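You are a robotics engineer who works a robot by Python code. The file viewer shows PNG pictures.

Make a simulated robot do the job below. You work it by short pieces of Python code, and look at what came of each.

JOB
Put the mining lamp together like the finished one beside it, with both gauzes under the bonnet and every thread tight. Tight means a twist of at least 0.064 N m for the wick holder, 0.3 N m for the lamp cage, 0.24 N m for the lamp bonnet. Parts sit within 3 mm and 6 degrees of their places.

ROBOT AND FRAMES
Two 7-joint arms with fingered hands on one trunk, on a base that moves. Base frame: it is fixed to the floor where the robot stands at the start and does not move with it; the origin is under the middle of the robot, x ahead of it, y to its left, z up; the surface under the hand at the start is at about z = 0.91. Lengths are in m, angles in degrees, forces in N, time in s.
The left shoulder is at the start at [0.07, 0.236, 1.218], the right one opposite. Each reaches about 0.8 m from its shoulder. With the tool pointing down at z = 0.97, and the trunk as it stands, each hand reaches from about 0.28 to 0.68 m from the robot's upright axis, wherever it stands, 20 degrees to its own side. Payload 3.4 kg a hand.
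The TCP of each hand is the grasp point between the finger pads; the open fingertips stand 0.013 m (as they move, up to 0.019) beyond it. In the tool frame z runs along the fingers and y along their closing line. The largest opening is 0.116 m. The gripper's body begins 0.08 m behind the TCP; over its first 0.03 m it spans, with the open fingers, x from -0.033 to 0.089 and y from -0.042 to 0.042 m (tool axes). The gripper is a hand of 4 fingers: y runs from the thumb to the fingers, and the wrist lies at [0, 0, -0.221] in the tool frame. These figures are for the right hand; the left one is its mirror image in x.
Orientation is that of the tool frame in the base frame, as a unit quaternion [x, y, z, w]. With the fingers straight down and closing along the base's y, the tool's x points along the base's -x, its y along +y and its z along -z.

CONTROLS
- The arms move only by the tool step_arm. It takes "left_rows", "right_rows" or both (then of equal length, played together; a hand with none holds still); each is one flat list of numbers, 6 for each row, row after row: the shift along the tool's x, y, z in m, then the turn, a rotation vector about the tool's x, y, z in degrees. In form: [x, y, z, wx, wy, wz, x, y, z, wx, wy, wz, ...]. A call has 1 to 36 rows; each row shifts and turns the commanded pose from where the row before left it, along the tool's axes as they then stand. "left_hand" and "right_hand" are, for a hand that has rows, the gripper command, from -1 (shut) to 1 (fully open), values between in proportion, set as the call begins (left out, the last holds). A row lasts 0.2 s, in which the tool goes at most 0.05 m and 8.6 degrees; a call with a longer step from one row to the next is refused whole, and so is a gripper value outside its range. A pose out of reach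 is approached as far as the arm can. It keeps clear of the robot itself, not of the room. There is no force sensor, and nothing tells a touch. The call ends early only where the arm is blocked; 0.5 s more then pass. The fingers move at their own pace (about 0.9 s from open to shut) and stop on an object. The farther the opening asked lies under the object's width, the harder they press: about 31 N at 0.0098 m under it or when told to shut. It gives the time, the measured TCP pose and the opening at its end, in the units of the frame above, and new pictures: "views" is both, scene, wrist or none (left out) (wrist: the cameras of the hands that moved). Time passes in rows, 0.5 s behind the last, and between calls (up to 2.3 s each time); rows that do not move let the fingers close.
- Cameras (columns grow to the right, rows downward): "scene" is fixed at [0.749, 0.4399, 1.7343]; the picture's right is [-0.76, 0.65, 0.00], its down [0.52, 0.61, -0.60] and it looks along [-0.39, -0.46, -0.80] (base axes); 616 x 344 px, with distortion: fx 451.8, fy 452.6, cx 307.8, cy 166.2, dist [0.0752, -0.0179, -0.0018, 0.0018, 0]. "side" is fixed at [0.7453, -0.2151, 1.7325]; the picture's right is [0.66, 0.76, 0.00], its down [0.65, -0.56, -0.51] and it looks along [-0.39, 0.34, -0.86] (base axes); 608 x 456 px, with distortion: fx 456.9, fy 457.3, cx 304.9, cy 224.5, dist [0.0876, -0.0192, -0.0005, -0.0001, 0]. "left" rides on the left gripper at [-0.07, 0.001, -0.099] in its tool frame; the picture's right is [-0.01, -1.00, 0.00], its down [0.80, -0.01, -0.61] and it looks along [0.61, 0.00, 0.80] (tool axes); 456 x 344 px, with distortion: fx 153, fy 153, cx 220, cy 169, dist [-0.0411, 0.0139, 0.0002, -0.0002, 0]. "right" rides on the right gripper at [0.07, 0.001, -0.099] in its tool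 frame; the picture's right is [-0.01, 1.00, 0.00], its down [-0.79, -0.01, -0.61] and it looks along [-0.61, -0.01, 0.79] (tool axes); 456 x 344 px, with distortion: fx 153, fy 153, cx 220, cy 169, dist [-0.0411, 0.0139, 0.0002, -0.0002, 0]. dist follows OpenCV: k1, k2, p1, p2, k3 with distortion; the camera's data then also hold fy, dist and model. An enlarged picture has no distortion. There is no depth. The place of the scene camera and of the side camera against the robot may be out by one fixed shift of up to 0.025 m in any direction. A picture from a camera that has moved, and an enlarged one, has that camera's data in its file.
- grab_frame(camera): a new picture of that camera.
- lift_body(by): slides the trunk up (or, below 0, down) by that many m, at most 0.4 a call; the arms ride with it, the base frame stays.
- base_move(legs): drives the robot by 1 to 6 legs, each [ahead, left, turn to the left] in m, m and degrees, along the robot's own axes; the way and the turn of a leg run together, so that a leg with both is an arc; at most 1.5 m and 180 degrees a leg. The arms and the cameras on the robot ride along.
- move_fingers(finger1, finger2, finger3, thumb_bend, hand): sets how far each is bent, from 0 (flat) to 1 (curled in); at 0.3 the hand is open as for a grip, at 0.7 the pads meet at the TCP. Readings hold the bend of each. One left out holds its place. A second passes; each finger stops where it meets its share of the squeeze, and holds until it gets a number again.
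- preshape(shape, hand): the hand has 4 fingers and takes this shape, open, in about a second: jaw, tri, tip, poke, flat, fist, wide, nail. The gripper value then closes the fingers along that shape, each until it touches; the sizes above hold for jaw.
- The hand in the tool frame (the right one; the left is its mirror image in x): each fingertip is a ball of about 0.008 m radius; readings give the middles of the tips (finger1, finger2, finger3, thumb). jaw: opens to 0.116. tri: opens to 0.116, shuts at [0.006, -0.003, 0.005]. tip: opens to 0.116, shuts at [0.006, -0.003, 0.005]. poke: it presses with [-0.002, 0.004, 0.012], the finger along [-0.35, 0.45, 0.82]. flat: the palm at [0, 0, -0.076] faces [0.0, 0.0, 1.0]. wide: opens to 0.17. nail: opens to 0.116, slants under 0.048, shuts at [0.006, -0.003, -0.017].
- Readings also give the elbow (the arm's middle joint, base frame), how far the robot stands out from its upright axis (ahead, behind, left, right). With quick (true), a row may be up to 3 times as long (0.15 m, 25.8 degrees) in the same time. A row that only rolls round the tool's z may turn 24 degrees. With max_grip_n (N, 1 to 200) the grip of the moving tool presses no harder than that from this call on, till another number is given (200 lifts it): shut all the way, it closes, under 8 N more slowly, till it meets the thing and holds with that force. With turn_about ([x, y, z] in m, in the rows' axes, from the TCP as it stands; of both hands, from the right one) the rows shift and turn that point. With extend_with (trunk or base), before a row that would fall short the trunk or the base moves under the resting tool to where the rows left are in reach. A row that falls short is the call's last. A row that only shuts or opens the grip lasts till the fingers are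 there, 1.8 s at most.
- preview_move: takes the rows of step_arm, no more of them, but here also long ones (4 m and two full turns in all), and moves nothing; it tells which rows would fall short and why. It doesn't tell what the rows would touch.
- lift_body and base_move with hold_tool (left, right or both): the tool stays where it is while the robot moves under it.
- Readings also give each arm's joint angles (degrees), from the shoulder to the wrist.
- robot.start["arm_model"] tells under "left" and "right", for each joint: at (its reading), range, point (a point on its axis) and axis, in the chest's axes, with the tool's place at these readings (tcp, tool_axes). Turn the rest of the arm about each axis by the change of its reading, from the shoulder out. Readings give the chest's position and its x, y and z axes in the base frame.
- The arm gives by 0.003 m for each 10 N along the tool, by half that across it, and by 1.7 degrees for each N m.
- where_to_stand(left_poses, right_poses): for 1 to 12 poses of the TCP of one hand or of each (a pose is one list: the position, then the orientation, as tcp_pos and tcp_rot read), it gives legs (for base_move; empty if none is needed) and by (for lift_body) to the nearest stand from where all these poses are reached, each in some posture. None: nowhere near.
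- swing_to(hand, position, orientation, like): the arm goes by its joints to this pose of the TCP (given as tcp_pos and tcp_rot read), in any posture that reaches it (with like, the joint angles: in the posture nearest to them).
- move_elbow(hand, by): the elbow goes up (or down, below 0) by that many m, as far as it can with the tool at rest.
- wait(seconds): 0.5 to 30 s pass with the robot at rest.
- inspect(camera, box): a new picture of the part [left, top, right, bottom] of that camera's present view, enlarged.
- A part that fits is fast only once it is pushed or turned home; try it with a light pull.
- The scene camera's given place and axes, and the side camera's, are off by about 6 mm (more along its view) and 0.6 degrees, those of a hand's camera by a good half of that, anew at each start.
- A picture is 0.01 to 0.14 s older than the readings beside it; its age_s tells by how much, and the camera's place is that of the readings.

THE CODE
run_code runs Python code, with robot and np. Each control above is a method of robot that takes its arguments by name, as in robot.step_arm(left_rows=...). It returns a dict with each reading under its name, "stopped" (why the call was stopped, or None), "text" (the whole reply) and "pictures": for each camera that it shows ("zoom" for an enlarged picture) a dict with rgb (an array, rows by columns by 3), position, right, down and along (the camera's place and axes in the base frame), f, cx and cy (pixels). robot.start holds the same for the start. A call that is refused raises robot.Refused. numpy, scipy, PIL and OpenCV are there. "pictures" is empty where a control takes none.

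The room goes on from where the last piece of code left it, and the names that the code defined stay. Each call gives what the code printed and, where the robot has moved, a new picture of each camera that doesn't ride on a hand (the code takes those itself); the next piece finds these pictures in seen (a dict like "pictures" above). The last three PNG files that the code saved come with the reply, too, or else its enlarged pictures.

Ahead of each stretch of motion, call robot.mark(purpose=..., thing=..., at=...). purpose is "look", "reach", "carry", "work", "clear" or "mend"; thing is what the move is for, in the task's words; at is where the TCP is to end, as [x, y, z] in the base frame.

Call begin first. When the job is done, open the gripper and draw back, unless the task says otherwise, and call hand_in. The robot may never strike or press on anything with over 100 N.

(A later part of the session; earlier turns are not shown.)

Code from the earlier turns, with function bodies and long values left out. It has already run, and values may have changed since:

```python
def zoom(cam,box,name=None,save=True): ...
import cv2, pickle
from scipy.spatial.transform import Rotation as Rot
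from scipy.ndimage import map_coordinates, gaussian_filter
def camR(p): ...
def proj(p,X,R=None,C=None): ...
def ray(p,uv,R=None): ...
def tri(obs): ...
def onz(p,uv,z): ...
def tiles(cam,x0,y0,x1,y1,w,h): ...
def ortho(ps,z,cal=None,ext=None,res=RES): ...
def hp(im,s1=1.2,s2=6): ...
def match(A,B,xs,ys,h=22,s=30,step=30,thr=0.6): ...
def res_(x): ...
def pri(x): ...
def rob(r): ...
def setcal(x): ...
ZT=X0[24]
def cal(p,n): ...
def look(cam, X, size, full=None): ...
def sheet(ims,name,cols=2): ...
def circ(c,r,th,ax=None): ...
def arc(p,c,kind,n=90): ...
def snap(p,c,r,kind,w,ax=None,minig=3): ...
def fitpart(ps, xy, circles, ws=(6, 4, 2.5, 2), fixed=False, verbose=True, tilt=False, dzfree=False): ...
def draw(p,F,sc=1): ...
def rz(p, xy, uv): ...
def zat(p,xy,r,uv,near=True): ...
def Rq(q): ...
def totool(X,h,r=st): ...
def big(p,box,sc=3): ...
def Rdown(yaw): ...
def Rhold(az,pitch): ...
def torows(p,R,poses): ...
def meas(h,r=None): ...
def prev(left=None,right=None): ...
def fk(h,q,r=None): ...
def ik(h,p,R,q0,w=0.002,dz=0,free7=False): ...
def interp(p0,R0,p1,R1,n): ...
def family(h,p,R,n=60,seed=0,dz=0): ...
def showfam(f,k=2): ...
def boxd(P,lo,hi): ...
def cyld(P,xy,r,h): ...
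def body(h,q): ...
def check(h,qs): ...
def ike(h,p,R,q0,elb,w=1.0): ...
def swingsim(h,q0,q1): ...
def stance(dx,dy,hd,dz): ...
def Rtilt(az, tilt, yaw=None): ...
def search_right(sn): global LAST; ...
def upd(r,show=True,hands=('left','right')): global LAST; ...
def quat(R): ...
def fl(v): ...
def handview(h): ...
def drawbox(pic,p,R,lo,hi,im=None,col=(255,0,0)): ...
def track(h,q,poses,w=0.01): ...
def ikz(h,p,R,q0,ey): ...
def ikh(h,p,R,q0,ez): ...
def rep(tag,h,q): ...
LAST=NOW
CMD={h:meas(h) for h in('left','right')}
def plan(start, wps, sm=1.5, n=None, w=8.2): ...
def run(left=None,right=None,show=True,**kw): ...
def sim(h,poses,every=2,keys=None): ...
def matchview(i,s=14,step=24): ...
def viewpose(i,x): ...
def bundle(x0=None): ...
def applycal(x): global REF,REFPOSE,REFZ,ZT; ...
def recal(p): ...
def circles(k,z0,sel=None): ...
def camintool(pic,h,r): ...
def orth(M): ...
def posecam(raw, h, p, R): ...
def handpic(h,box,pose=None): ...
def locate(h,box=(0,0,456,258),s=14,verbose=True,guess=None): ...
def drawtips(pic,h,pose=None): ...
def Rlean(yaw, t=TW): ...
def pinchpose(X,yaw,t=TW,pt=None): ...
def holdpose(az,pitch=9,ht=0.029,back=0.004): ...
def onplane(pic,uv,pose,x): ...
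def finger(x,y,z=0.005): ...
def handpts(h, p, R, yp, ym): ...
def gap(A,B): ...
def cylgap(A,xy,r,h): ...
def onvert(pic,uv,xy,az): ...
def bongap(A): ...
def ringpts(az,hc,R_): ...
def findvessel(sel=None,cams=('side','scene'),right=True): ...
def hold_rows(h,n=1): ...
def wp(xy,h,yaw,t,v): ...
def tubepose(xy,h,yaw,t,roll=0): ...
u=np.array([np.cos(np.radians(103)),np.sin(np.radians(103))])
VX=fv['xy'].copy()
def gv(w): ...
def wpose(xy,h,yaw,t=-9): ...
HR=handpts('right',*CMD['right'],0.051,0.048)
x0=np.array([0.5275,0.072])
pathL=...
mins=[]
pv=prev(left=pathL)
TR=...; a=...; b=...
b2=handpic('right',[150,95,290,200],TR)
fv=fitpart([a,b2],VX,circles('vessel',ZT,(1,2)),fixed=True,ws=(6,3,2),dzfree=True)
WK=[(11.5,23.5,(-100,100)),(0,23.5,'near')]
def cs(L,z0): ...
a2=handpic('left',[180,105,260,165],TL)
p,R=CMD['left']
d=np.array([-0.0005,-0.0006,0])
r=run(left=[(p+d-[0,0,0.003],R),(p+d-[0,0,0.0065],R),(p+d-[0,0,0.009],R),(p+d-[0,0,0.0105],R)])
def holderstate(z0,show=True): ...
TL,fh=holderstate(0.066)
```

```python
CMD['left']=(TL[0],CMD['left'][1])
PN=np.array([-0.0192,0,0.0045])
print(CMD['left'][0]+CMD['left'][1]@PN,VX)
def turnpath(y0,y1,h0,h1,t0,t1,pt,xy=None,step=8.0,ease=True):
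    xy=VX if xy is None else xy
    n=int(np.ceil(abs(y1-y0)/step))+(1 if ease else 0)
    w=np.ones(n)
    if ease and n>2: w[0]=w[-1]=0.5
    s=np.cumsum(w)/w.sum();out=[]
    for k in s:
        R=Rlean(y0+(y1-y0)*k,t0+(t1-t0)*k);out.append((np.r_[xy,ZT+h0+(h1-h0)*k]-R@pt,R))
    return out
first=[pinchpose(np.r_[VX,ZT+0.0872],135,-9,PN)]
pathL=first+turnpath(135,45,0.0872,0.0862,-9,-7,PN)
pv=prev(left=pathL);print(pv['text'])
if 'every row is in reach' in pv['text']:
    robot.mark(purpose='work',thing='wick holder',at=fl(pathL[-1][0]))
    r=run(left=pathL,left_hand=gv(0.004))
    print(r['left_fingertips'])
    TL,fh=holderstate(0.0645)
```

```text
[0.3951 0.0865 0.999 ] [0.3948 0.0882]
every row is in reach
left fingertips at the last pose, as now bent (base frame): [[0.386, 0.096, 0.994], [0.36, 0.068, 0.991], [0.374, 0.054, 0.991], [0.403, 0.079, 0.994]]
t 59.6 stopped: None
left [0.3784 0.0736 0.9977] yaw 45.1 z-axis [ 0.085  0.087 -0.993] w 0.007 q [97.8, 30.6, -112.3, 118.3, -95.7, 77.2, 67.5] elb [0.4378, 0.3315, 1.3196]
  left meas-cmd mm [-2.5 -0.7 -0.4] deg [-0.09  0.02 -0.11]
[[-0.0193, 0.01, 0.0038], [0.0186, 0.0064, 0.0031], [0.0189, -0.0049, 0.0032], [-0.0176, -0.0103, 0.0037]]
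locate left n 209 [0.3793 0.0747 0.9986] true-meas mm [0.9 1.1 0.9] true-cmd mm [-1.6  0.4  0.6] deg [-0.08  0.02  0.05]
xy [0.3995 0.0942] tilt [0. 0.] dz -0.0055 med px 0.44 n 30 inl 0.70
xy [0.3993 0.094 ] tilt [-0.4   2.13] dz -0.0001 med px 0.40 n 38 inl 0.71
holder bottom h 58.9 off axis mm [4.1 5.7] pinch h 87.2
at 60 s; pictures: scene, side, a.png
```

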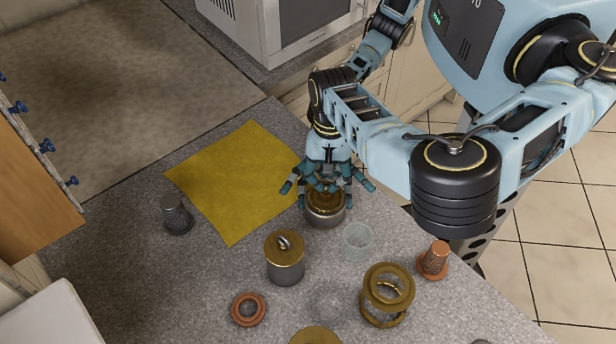

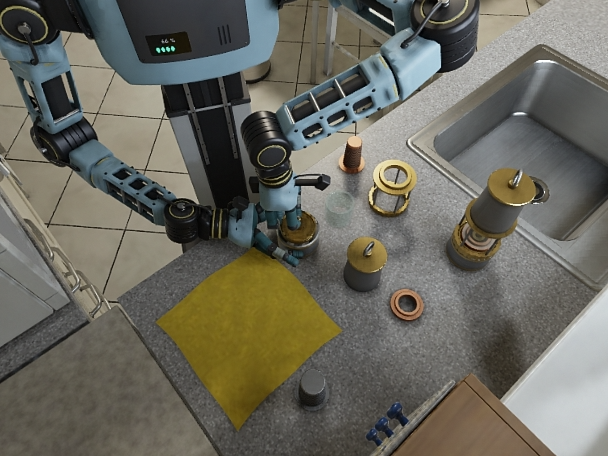

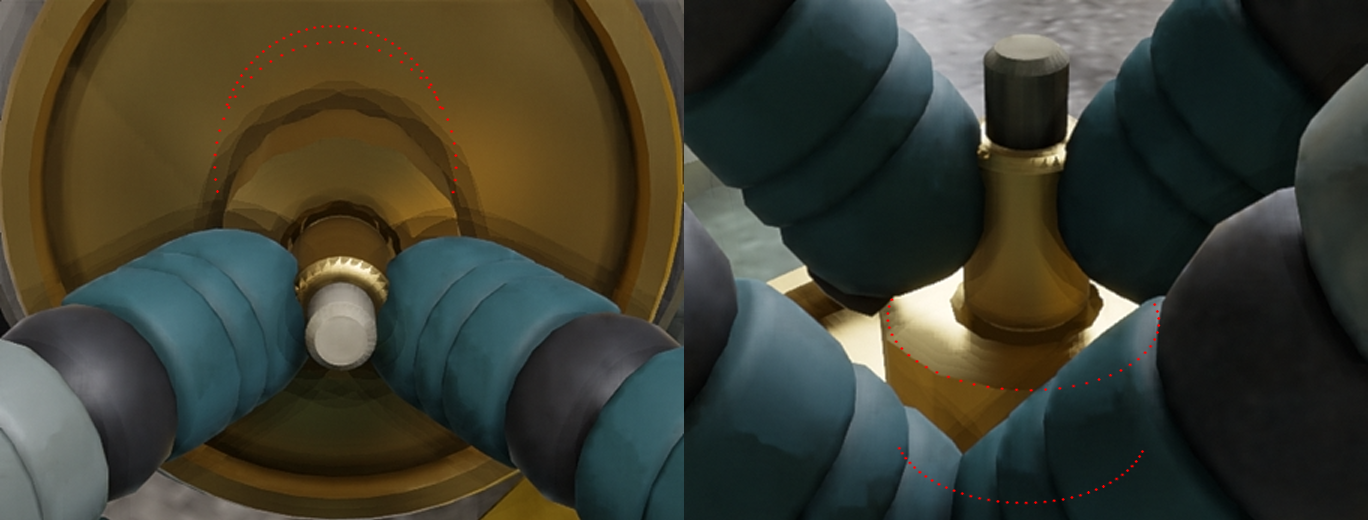

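```python
def axish(pic,uv,xy=None):
    xy=VX if xy is None else xy
    d=ray(pic,uv)[0];o=pic['position'];t=((xy-o[:2])@d[:2])/(d[:2]@d[:2]);X=o+t*d
    return (X[2]-ZT)*1e3,np.linalg.norm(X[:2]-xy)*1e3
b=handpic('right',[180,70,260,130]);a=handpic('left',[180,105,260,165],TL)
def wicktop(ps,z0,ws=(10,6,3,2)):
    f=fitpart(ps,VX,[(ZT+z0,0.00285,'far')],fixed=True,ws=ws,dzfree=True);print('wick top edge h %.1f'%((f['cs'][0][0][2]-ZT)*1e3));return f
bb=handpic('right',[180,95,260,155]);print(axish(bb,(228.7,32)),tri([(bb,(228.7,32)),(a,(341/1.5,340/1.5))]))
f=wicktop([a,b],0.0945)
sheet([draw(p,f,1.5) for p in(a,b)],'a.png')
```

```text
(np.float64(95.79419499601482), np.float64(0.059086965141604365)) (array([0.3945, 0.0881, 1.0056]), [0.0002, 0.0002])
xy [0.3944 0.088 ] tilt [0. 0.] dz -0.0004 med px 0.56 n 69 inl 0.71
wick top edge h 94.1
at 60 s; pictures: a.png
```

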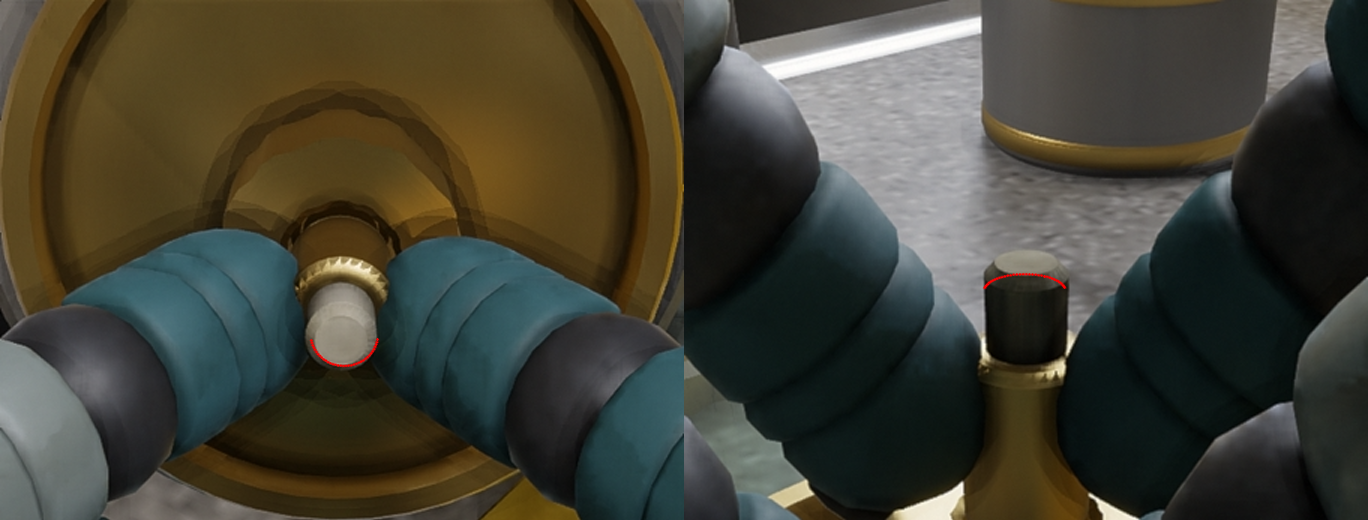

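```python
pathL=turnpath(45,-185,0.0862,0.0842,-7,-3,PN)
HR=handpts('right',*CMD['right'],0.088,0.048)
print(min(gap(handpts('left',p,R,0.008,0.011),HR) for p,R in pathL))
pv=prev(left=pathL);print(pv['text'])
if 'every row is in reach' in pv['text']:
    robot.mark(purpose='work',thing='wick holder',at=fl(pathL[-1][0]))
    r=run(left=pathL)
    print(r['left_fingertips'])
    TL=locate('left')
    a=handpic('left',[180,105,260,165],TL);b=handpic('right',[180,85,260,145])
    sheet([cv2.resize(x['rgb'],None,fx=1.5,fy=1.5) for x in(a,b)],'a.png')
```

```text
0.009612272926281109
left hand would fall short: row 30 (row 30: joint 7 at its end (1 is at the shoulder); short by 0.002 m and 4.0 degrees; another posture of the arm reaches the last pose; with extend_with the robot looks for a place from which the rows are in reach)
left fingertips at the last pose, as now bent (base frame): [[0.394, 0.078, 0.995], [0.432, 0.078, 0.994], [0.433, 0.089, 0.994], [0.396, 0.097, 0.994]]
at 60 s; pictures: scene, side
```

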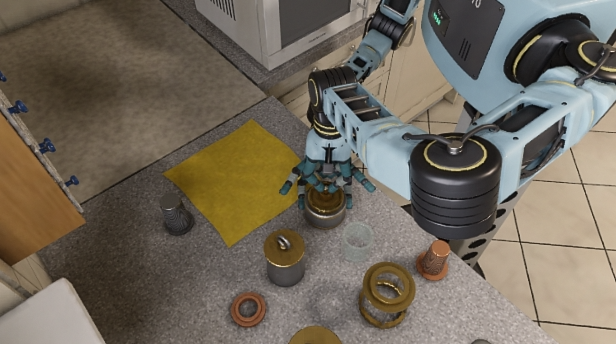

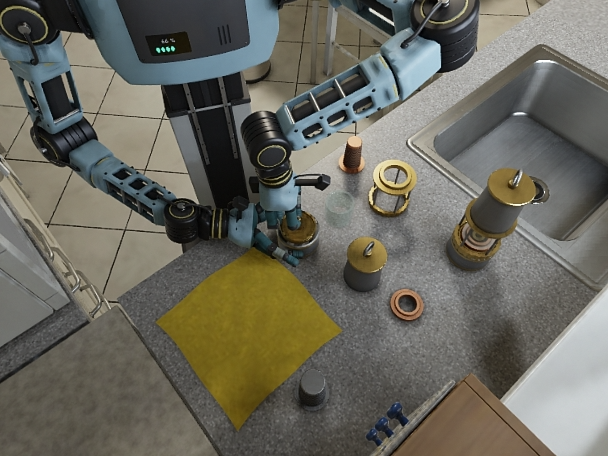

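```python
pathL=turnpath(45,-175,0.0862,0.0843,-7,-3,PN)
robot.mark(purpose='work',thing='wick holder',at=fl(pathL[-1][0]))
r=run(left=pathL)
print(r['left_fingertips'])
TL=locate('left')
a=handpic('left',[180,105,260,165],TL);b=handpic('right',[180,85,260,145])
sheet([cv2.resize(x['rgb'],None,fx=1.5,fy=1.5) for x in(a,b)],'a.png')
```

```text
t 65.9 stopped: None
left [0.4147 0.088  0.9989] yaw -175.0 z-axis [-0.052 -0.01  -0.999] w 0.0068 q [102.1, 39.3, -117.6, 114.6, -86.5, 67.2, -168.4] elb [0.4344, 0.373, 1.3344]
  left meas-cmd mm [ 0.6 -1.9  1.4] deg [-0.33  0.   -0.04]
[[-0.0193, 0.01, 0.0038], [0.0186, 0.0064, 0.0031], [0.0193, -0.0064, 0.0032], [-0.0191, -0.0109, 0.0035]]
locate left n 318 [0.4149 0.0894 0.9985] true-meas mm [ 0.2  1.4 -0.4] true-cmd mm [ 0.8 -0.4  1. ] deg [-0.1  -0.03  0.36]
at 66 s; pictures: scene, side, a.png
```

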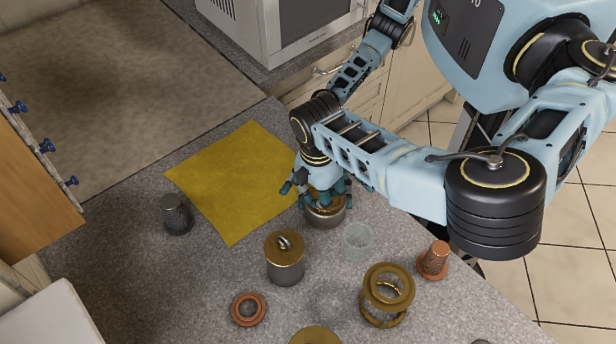

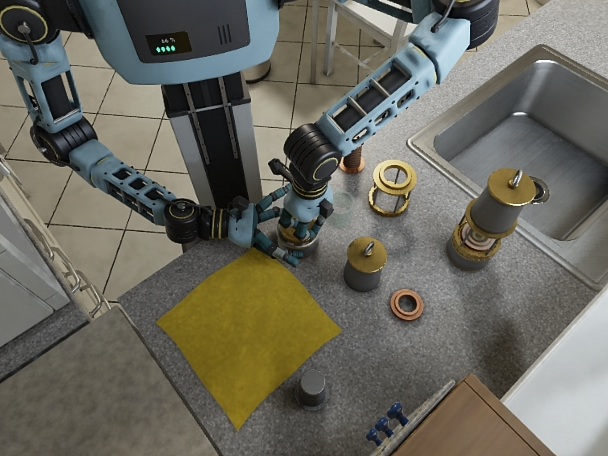

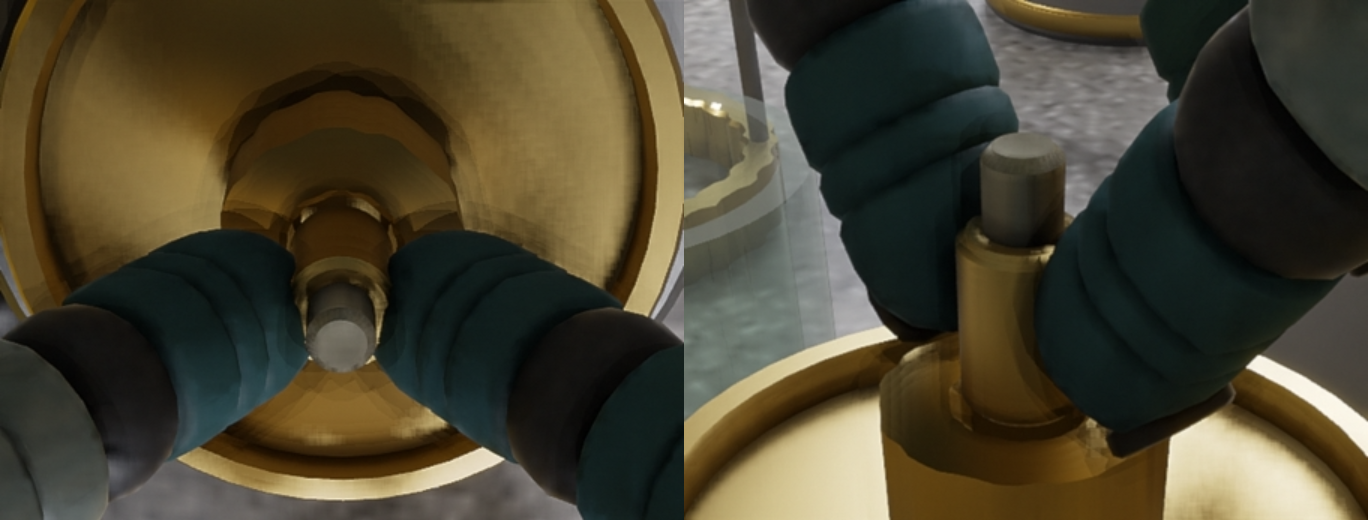

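```python
print(axish(b,(225.3,98.7)),tri([(b,(225.3,98.7)),(a,(341/1.5,343/1.5))]))
TR=locate('right')
ps,fv=findvessel(sel=(1,2))
b3=handpic('right',[180,115,260,175]);s3=look('scene',np.r_[VX,0.98],0.03)
sheet([cv2.resize(b3['rgb'],None,fx=1.5,fy=1.5),s3['rgb']],'a.png')
```

```text
(np.float64(94.85349860798364), np.float64(0.2957972553256973)) (array([0.3945, 0.0885, 1.0045]), [0.0002, 0.0002])
locate right n 474 [0.3911 0.0842 0.9589] true-meas mm [-0.6  0.4 -0.4] true-cmd mm [-0.3  0.1 -0.1] deg [-0.03  0.05 -0.  ]
xy [0.394  0.0885] tilt [ 0. -0.] dz -0.0000 med px 0.39 n 101 inl 0.83
at 66 s; pictures: a.png
```

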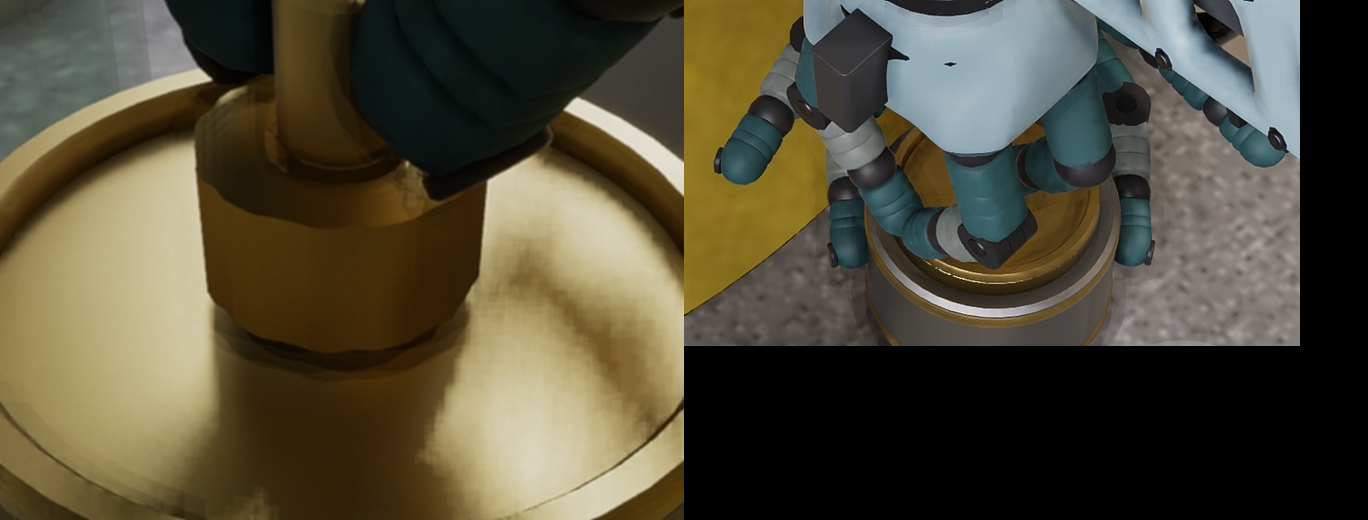

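```python
def torows(p,R,poses):
    rows=[]
    for p1,R1 in poses:
        rows+=list(R.T@(np.array(p1)-p))+list(np.degrees(Rot.from_matrix(R.T@R1).as_rotvec()))
        p,R=np.array(p1),R1
    return [round(float(v),7)+0.0 for v in rows]
def roll(p,y0,y1,step=23.5):
    n=int(np.ceil(abs(y1-y0)/step-0.0))+1;w=np.ones(n);w[0]=w[-1]=0.5
    return [(np.array(p),Rdown(y0+(y1-y0)*k)) for k in np.cumsum(w)/w.sum()]
VX=np.array([0.3944,0.0884]);CMD['right']=(TR[0],CMD['right'][1])
CMD['left']=(TL[0],CMD['left'][1])
def rewind(y0,y1,h0,h1,pt,t1=0):
    c=np.r_[VX,ZT+h0+0.0045]
    out=[CMD['left']]+plan(CMD['left'],[(c,Rdown(y0),0.012)],sm=0.6)+roll(c,y0,y1)
    return out+plan((c,Rdown(y1)),[pinchpose(np.r_[VX,ZT+h1],y1,t1,pt)+(0.012,)],sm=0.8)
pathL=rewind(-175,158,0.087,0.0855,PN)
print(len(pathL),min(gap(handpts('left',p,R,0.02,0.02),HR) for p,R in pathL))
pv=prev(left=pathL);print(pv['text'])
if 'every row is in reach' in pv['text']:
    robot.mark(purpose='work',thing='wick holder',at=fl(pathL[-1][0]))
    r=run(left=pathL,left_hand=gv(0.024))
    TL=locate('left')
    print('tube in tool',TL[1].T@(np.r_[VX,ZT+0.0855]-TL[0]))
    a=handpic('left',[180,105,260,165],TL);b=handpic('right',[180,85,260,145])
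    sheet([cv2.resize(drawtips(x,'left',TL),None,fx=1.5,fy=1.5) for x in(a,b)],'a.png')
```

```text
23 0.014249307880571594
every row is in reach
left fingertips at the last pose, as now bent (base frame): [[0.39, 0.079, 0.995], [0.427, 0.068, 0.996], [0.431, 0.079, 0.996], [0.398, 0.098, 0.995]]
t 71.6 stopped: None
left [0.4121 0.0803 0.9995] yaw 158.0 z-axis [ 0.004 -0.003 -1.   ] w 0.0229 q [103.9, 36.3, -118.9, 115.7, -88.8, 66.6, 169.1] elb [0.4313, 0.3627, 1.3426]
  left meas-cmd mm [-0.1 -0.9 -0.2] deg [-0.07  0.25  0.01]
locate left n 636 [0.4107 0.0821 0.9992] true-meas mm [-1.4  1.8 -0.3] true-cmd mm [-1.5  0.9 -0.5] deg [-0.07 -0.24 -0.04]
tube in tool [-0.0175  0.0003  0.0039]
at 72 s; pictures: scene, side, a.png
```

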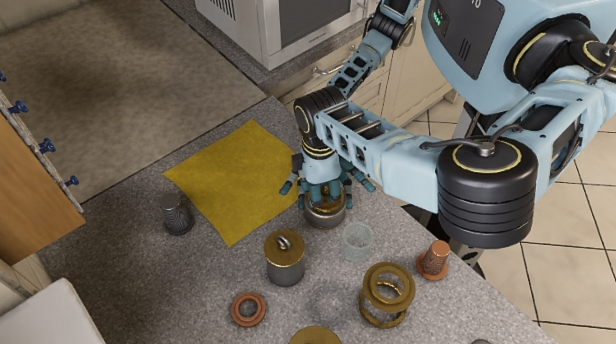

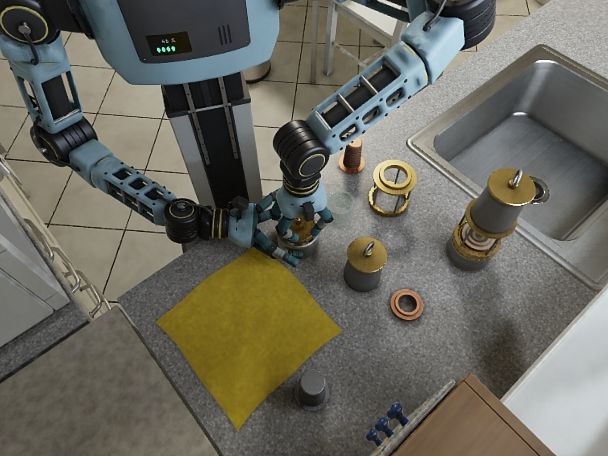

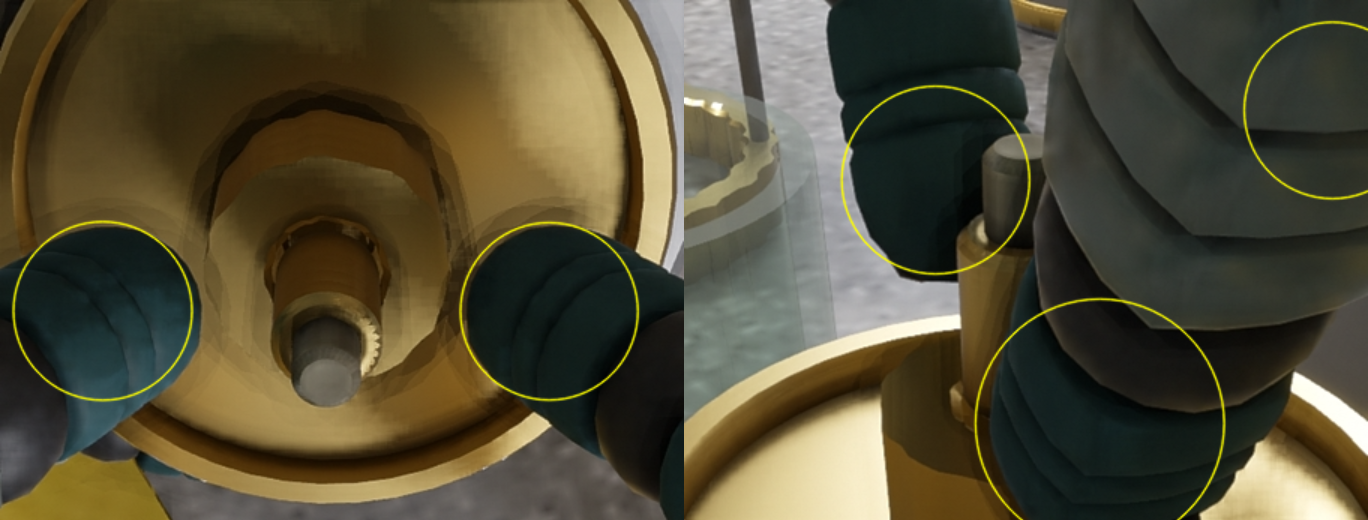

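```python
CMD['left']=(CMD['left'][0]+0.7*(TL[0]-CMD['left'][0]),CMD['left'][1])
st0=pinchpose(np.r_[VX,ZT+0.0855],158,0,PN)
pathL=turnpath(158,-173,0.0853,0.0838,0,0,PN,step=8.5)
robot.mark(purpose='work',thing='wick holder',at=fl(pathL[-1][0]))
run(left=[st0],left_hand=gv(0.004),show=False)
print(LAST['left_fingertips'],len(pathL))
r=run(left=pathL)
print(r['left_fingertips'])
TL=locate('left')
a=handpic('left',[180,105,260,165],TL);b=handpic('right',[180,85,260,145]);b3=handpic('right',[180,115,260,175])
sheet([cv2.resize(x['rgb'],None,fx=1.5,fy=1.5) for x in(a,b,b3)],'a.png')
```

```text
[[-0.0187, 0.011, 0.0039], [0.019, 0.0062, 0.0033], [0.0189, -0.0059, 0.0034], [-0.0192, -0.0099, 0.0039]] 40
t 81.1 stopped: None
left [0.4103 0.0988 0.9991] yaw -143.3 z-axis [ 0.001 -0.008 -1.   ] w 0.0063 q [104.9, 40.1, -120.6, 119.0, -90.1, 66.0, -132.7] elb [0.4316, 0.3786, 1.3425]
t 82.5 stopped: None
left [0.4138 0.091  0.9994] yaw -173.3 z-axis [ 0.002 -0.004 -1.   ] w 0.0053 q [105.3, 37.9, -120.4, 117.0, -88.7, 65.9, -162.9] elb [0.4335, 0.3678, 1.3435]
  left meas-cmd mm [0.3 0.3 1.4] deg [-0.24  0.1   0.35]
[[-0.0187, 0.011, 0.0039], [0.019, 0.0062, 0.0033], [0.0189, -0.0074, 0.0033], [-0.0192, -0.0112, 0.0051]]
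locate left n 340 [0.4134 0.0905 0.9989] true-meas mm [-0.4 -0.5 -0.5] true-cmd mm [-0.1 -0.3  0.9] deg [-0.19 -0.21 -0.14]
at 82 s; pictures: scene, side, a.png
```

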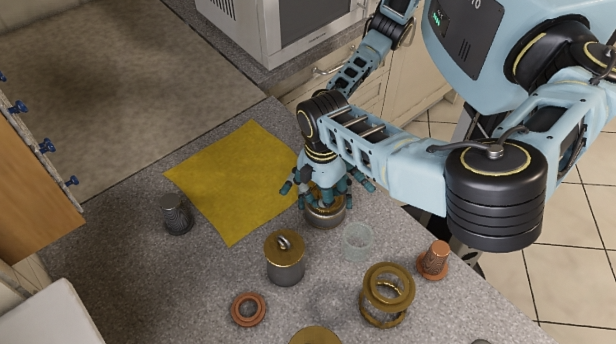

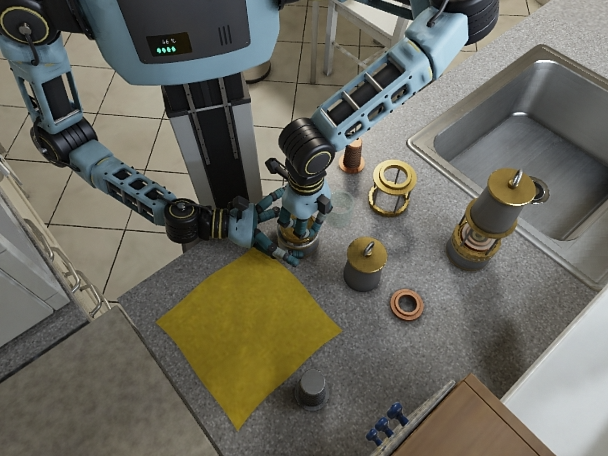

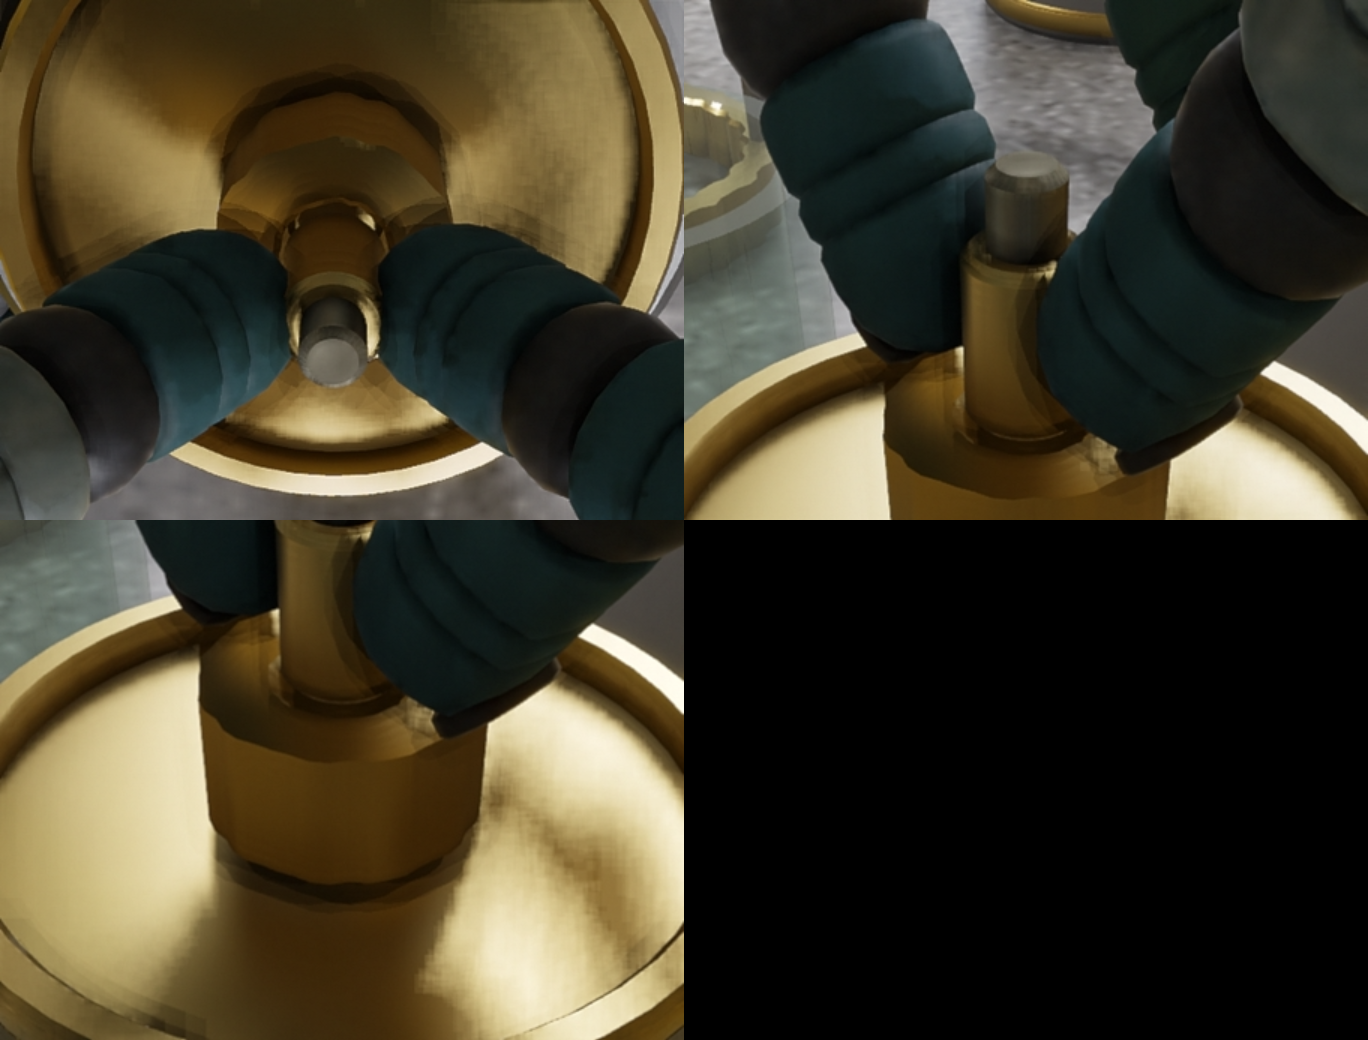

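```python
print('wick',axish(b,((1026-684)/1.5,166/1.5)),tri([(b,((1026-684)/1.5,166/1.5)),(a,(333/1.5,357/1.5))]))
fl_=fitpart([b3],VX,[(ZT+0.061,0.0322,'far')],fixed=True,ws=(6,3,2),dzfree=True)
pathL=rewind(-173,152,0.086,0.086,PN)[:-2]
c=np.r_[VX,ZT+0.0905];i=max(k for k,(p,R) in enumerate(pathL) if np.linalg.norm(p-c)<1e-6)
pathL=pathL[:i+1]+plan((c,Rdown(152)),[pinchpose(np.r_[VX,ZT+0.083],152,5,PN)+(0.012,),pinchpose(np.r_[VX,ZT+0.0712],152,5,PN)+(0.006,)],sm=0.8)
stroke=turnpath(152,-170,0.0712,0.0708,5,5,PN,step=8.5)
print(len(pathL),min(gap(handpts('left',p,R,0.025,0.025),HR) for p,R in pathL),min(gap(handpts('left',p,R,0.016,0.018),HR) for p,R in stroke))
pv=prev(left=pathL);print(pv['text'])
print(prev(left=[pathL[2],pathL[6],pathL[10],pathL[14],pathL[18],pathL[-1]]+stroke[3::4])['text'])
if 'every row is in reach' in pv['text']:
    robot.mark(purpose='work',thing='wick holder',at=fl(pathL[-1][0]))
    r=run(left=pathL,left_hand=gv(0.034))
    TL=locate('left')
    print('nut in tool',TL[1].T@(np.r_[VX,ZT+0.0712]-TL[0]),'pinch h',(TL[0]+TL[1]@PN)[2]-ZT)
    a=handpic('left',[180,105,260,165],TL);b=handpic('right',[170,100,270,175])
    sheet([cv2.resize(drawtips(x,'left',TL),None,fx=1.5,fy=1.5) for x in(a,b)],'a.png')
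```

```text
wick (np.float64(93.53471409845216), np.float64(0.10783425819219702)) (array([0.3944, 0.0885, 1.0031]), [0.0002, 0.0002])
xy [0.3956 0.0896] tilt [0. 0.] dz -0.0006 med px 0.43 n 26 inl 0.88
24 0.0030166668994836467 0.004990743636230709
every row is in reach
left fingertips at the last pose, as now bent (base frame): [[0.389, 0.078, 0.982], [0.425, 0.064, 0.987], [0.431, 0.076, 0.987], [0.4, 0.097, 0.981]]
every row is in reach
left fingertips at the last pose, as now bent (base frame): [[0.4, 0.078, 0.982], [0.43, 0.102, 0.986], [0.423, 0.113, 0.986], [0.389, 0.097, 0.981]]
t 88.5 stopped: None
left [0.41   0.0773 0.989 ] yaw 152.0 z-axis [ 0.075 -0.046 -0.996] w 0.0356 q [105.7, 35.3, -123.0, 119.1, -95.6, 61.8, 169.4] elb [0.4328, 0.3588, 1.3456]
  left meas-cmd mm [-0.9 -2.3  1.9] deg [-0.28  0.03  0.03]
locate left n 592 [0.4105 0.0788 0.9885] true-meas mm [ 0.5  1.5 -0.5] true-cmd mm [-0.4 -0.8  1.4] deg [-0.22 -0.08 -0.16]
nut in tool [-0.0194 -0.0009  0.0058] pinch h 0.07255579850355776
at 89 s; pictures: scene, side, a.png
```

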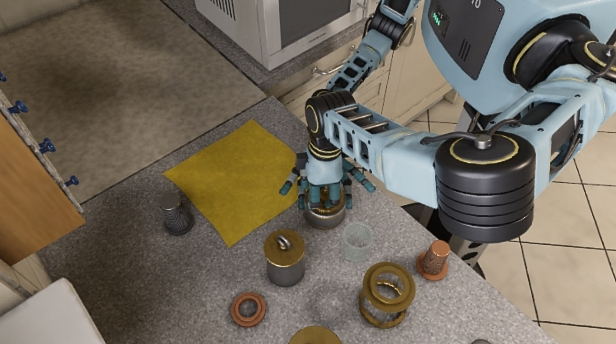

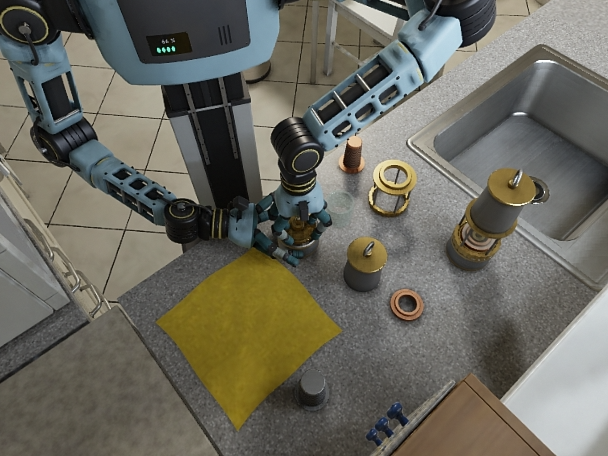

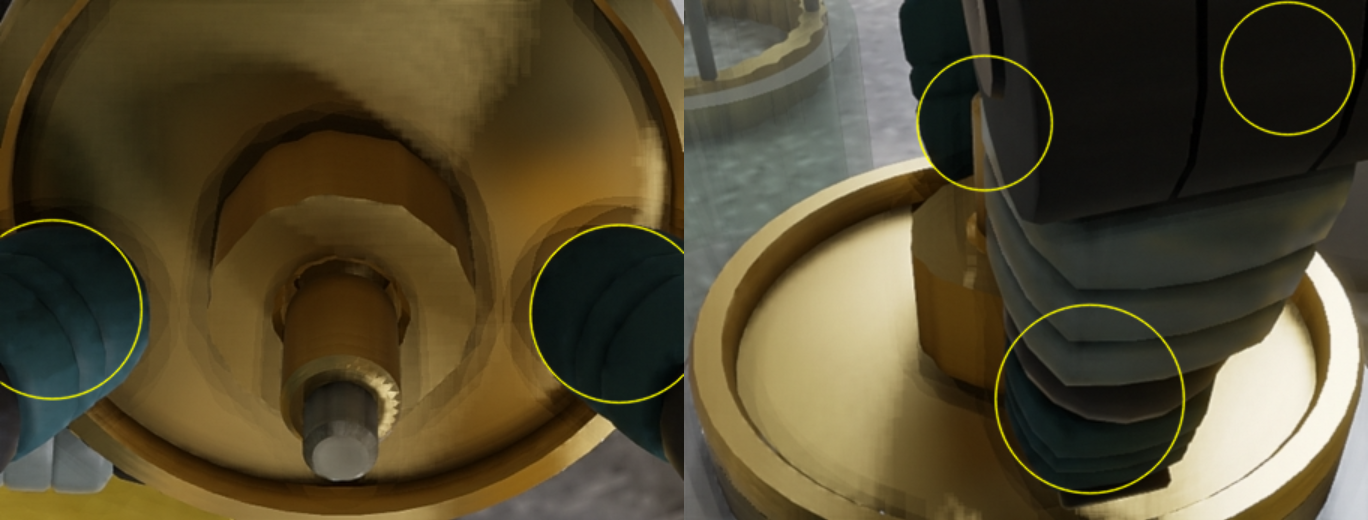

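```python
CMD['left']=(CMD['left'][0]+0.7*(TL[0]-CMD['left'][0]),CMD['left'][1])
st0=pinchpose(np.r_[VX,ZT+0.0712],152,5,PN)
stroke=turnpath(152,-143,0.0712,0.0705,5,5,PN,step=8.5)
robot.mark(purpose='work',thing='wick holder',at=fl(stroke[-1][0]))
run(left=[st0],left_hand=gv(0.016),show=False)
print(LAST['left_fingertips'],LAST['left_gripper_width'],len(stroke))
a0=handpic('left',[180,105,260,165]);TR0=locate('right')
r=run(left=stroke)
print(r['left_fingertips'],r['right_fingertips'])
TL=locate('left');TR=locate('right');print('pinch h',(TL[0]+TL[1]@PN)[2]-ZT)
a=handpic('left',[180,105,260,165],TL);b=handpic('right',[180,85,260,145]);b3=handpic('right',[180,115,260,175])
sheet([cv2.resize(x['rgb'],None,fx=1.5,fy=1.5) for x in(a0,a,b,b3)],'a.png')
```

```text
[[-0.019, 0.0195, 0.0055], [0.0188, 0.0172, 0.0058], [0.0186, -0.0189, 0.0042], [-0.0177, -0.0186, 0.0038]] 0.0221 36
locate right n 294 [0.3912 0.0843 0.9589] true-meas mm [-0.5  0.5 -0.4] true-cmd mm [ 0.   0.1 -0. ] deg [-0.06  0.04  0.02]
t 97.2 stopped: None
left [0.4092 0.0978 0.9859] yaw -143.3 z-axis [ 0.068  0.05  -0.996] w 0.0174 q [105.0, 35.2, -122.9, 118.7, -93.8, 66.9, -127.1] elb [0.4351, 0.3568, 1.3431]
  left meas-cmd mm [-0.2 -1.9 -0.5] deg [-0.06 -0.18  0.35]
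[[-0.0191, 0.0171, 0.0042], [0.0193, 0.0059, 0.0004], [0.0184, -0.0078, 0.0013], [-0.0186, -0.0167, 0.0036]] [[0.0183, 0.0841, -0.005], [-0.019, 0.0464, 0.0093], [-0.0181, -0.0492, 0.0088], [0.0187, -0.0916, -0.0106]]
locate left n 379 [0.4094 0.0987 0.9861] true-meas mm [0.2 0.9 0.2] true-cmd mm [ 0.  -0.9 -0.3] deg [-0.12  0.13 -0.34]
locate right n 426 [0.3911 0.0844 0.9589] true-meas mm [-0.6  0.5 -0.4] true-cmd mm [-0.   0.1 -0. ] deg [-0.06  0.03  0.01]
pinch h 0.07027949501726616
at 97 s; pictures: scene, side, a.png
```

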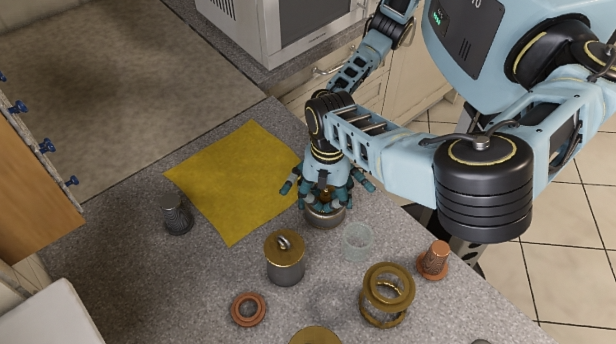

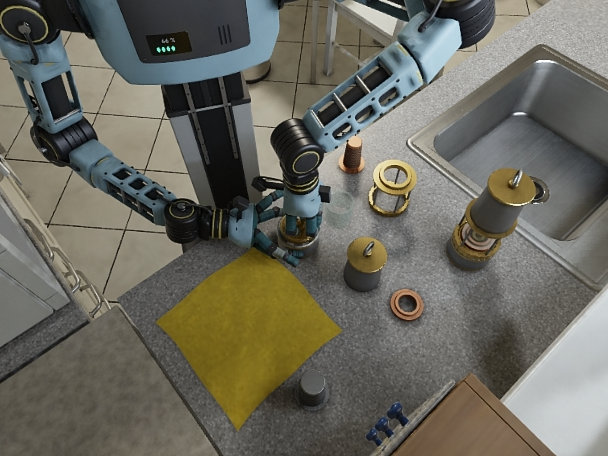

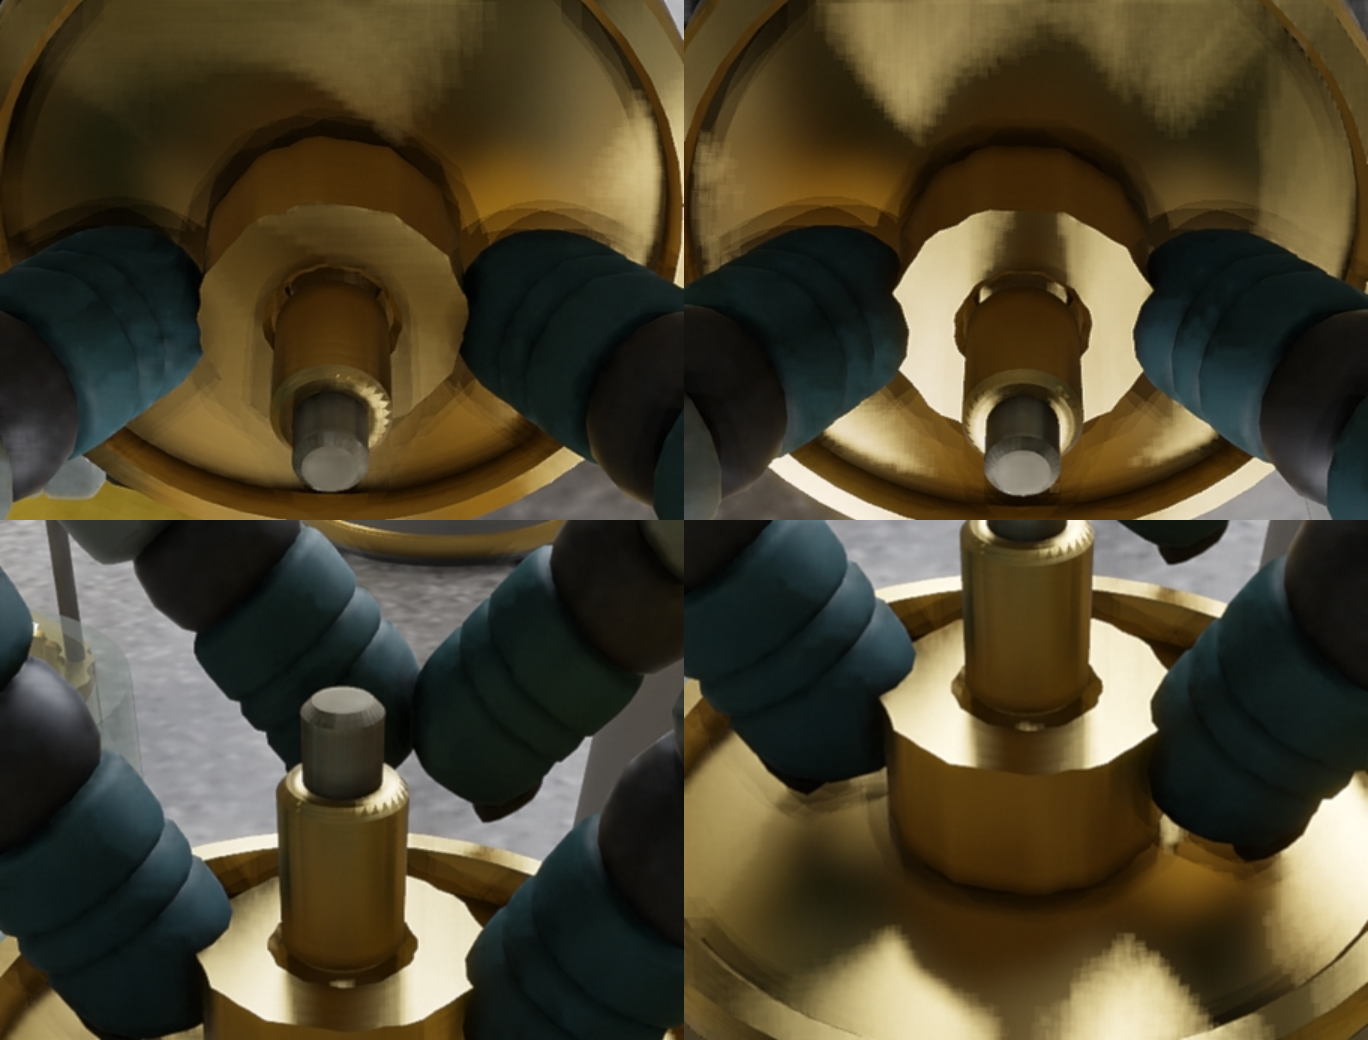

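```python
print('wick',axish(b,(228,120)))
def facet(pic,z,r=0.0116,kind=(-65,65),xy=None):
    # phase of the 12-cornered outline (degrees, in the base frame, modulo 30)
    xy=VX if xy is None else xy
    a0=np.arctan2(pic['position'][1]-xy[1],pic['position'][0]-xy[0]);th=a0+np.radians(np.linspace(kind[0],kind[1],200));rr=np.linspace(r-0.0012,r+0.0012,60)
    P=np.stack([xy[0]+rr[None]*np.cos(th)[:,None],xy[1]+rr[None]*np.sin(th)[:,None],np.full((200,60),z)],-1).reshape(-1,3)
    uv=proj(pic,P);g=gaussian_filter(pic['rgb'].astype(float).sum(2),0.7)
    I=map_coordinates(g,[uv[:,1],uv[:,0]],order=1).reshape(200,60);G=abs(np.gradient(gaussian_filter(I,(1,1.5)),axis=1))
    e=rr[G.argmax(1)];B_=np.c_[np.ones(200),np.cos(th),np.sin(th),np.cos(2*th),np.sin(2*th)];best=[]
    for n in range(10,19):
        A=np.c_[B_,np.cos(n*th),np.sin(n*th)];c,res,_,_=np.linalg.lstsq(A,e,rcond=None)
        best.append((float(res[0]) if len(res) else 0,n,np.degrees(np.arctan2(c[-1],c[-2]))/n%(360/n),np.hypot(c[-1],c[-2])*1e3))
    return sorted(best)[0][1:],[x[1:] for x in best if x[1]==12][0]
n0=handpic('right',[192,118,249,161]);print(facet(n0,ZT+0.0724))
stroke=turnpath(-143,-168,0.0705,0.0705,5,5,PN,step=6.5)
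r=run(left=stroke)
print(r['left_fingertips'])
TL=locate('left');TR=locate('right')
n1=handpic('right',[192,118,249,161]);print(facet(n1,ZT+0.0724))
a1=handpic('left',[180,105,260,165],TL)
sheet([cv2.resize(x['rgb'],None,fx=1.5,fy=1.5) for x in(n0,n1,a,a1)],'a.png')
```

```text
wick (np.float64(92.54882049886604), np.float64(0.10645270747751645))
((12, np.float64(19.077374916723564), np.float64(0.19092982577113363)), (12, np.float64(19.077374916723564), np.float64(0.19092982577113363)))
t 98.8 stopped: None
left [0.4125 0.092  0.9862] yaw -168.6 z-axis [ 0.091  0.011 -0.996] w 0.018 q [106.1, 34.8, -124.0, 119.0, -95.3, 64.3, -151.2] elb [0.4308, 0.3558, 1.3462]
  left meas-cmd mm [-0.2 -0.3 -0.2] deg [-0.46  0.26  0.6 ]
[[-0.0189, 0.0176, 0.0035], [0.0193, 0.0059, 0.0004], [0.0184, -0.0078, 0.0013], [-0.0186, -0.0167, 0.0036]]
locate left n 320 [0.4129 0.0917 0.986 ] true-meas mm [ 0.4 -0.3 -0.2] true-cmd mm [ 0.2 -0.5 -0.4] deg [-0.21 -0.31 -0.64]
locate right n 436 [0.3911 0.0844 0.9589] true-meas mm [-0.6  0.5 -0.4] true-cmd mm [-0.1  0.1 -0. ] deg [-0.08  0.01  0.  ]
((18, np.float64(4.055884568767123), np.float64(0.19172625244976196)), (12, np.float64(18.154937402156243), np.float64(0.15984132862828573)))
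at 99 s; pictures: scene, side, a.png
```

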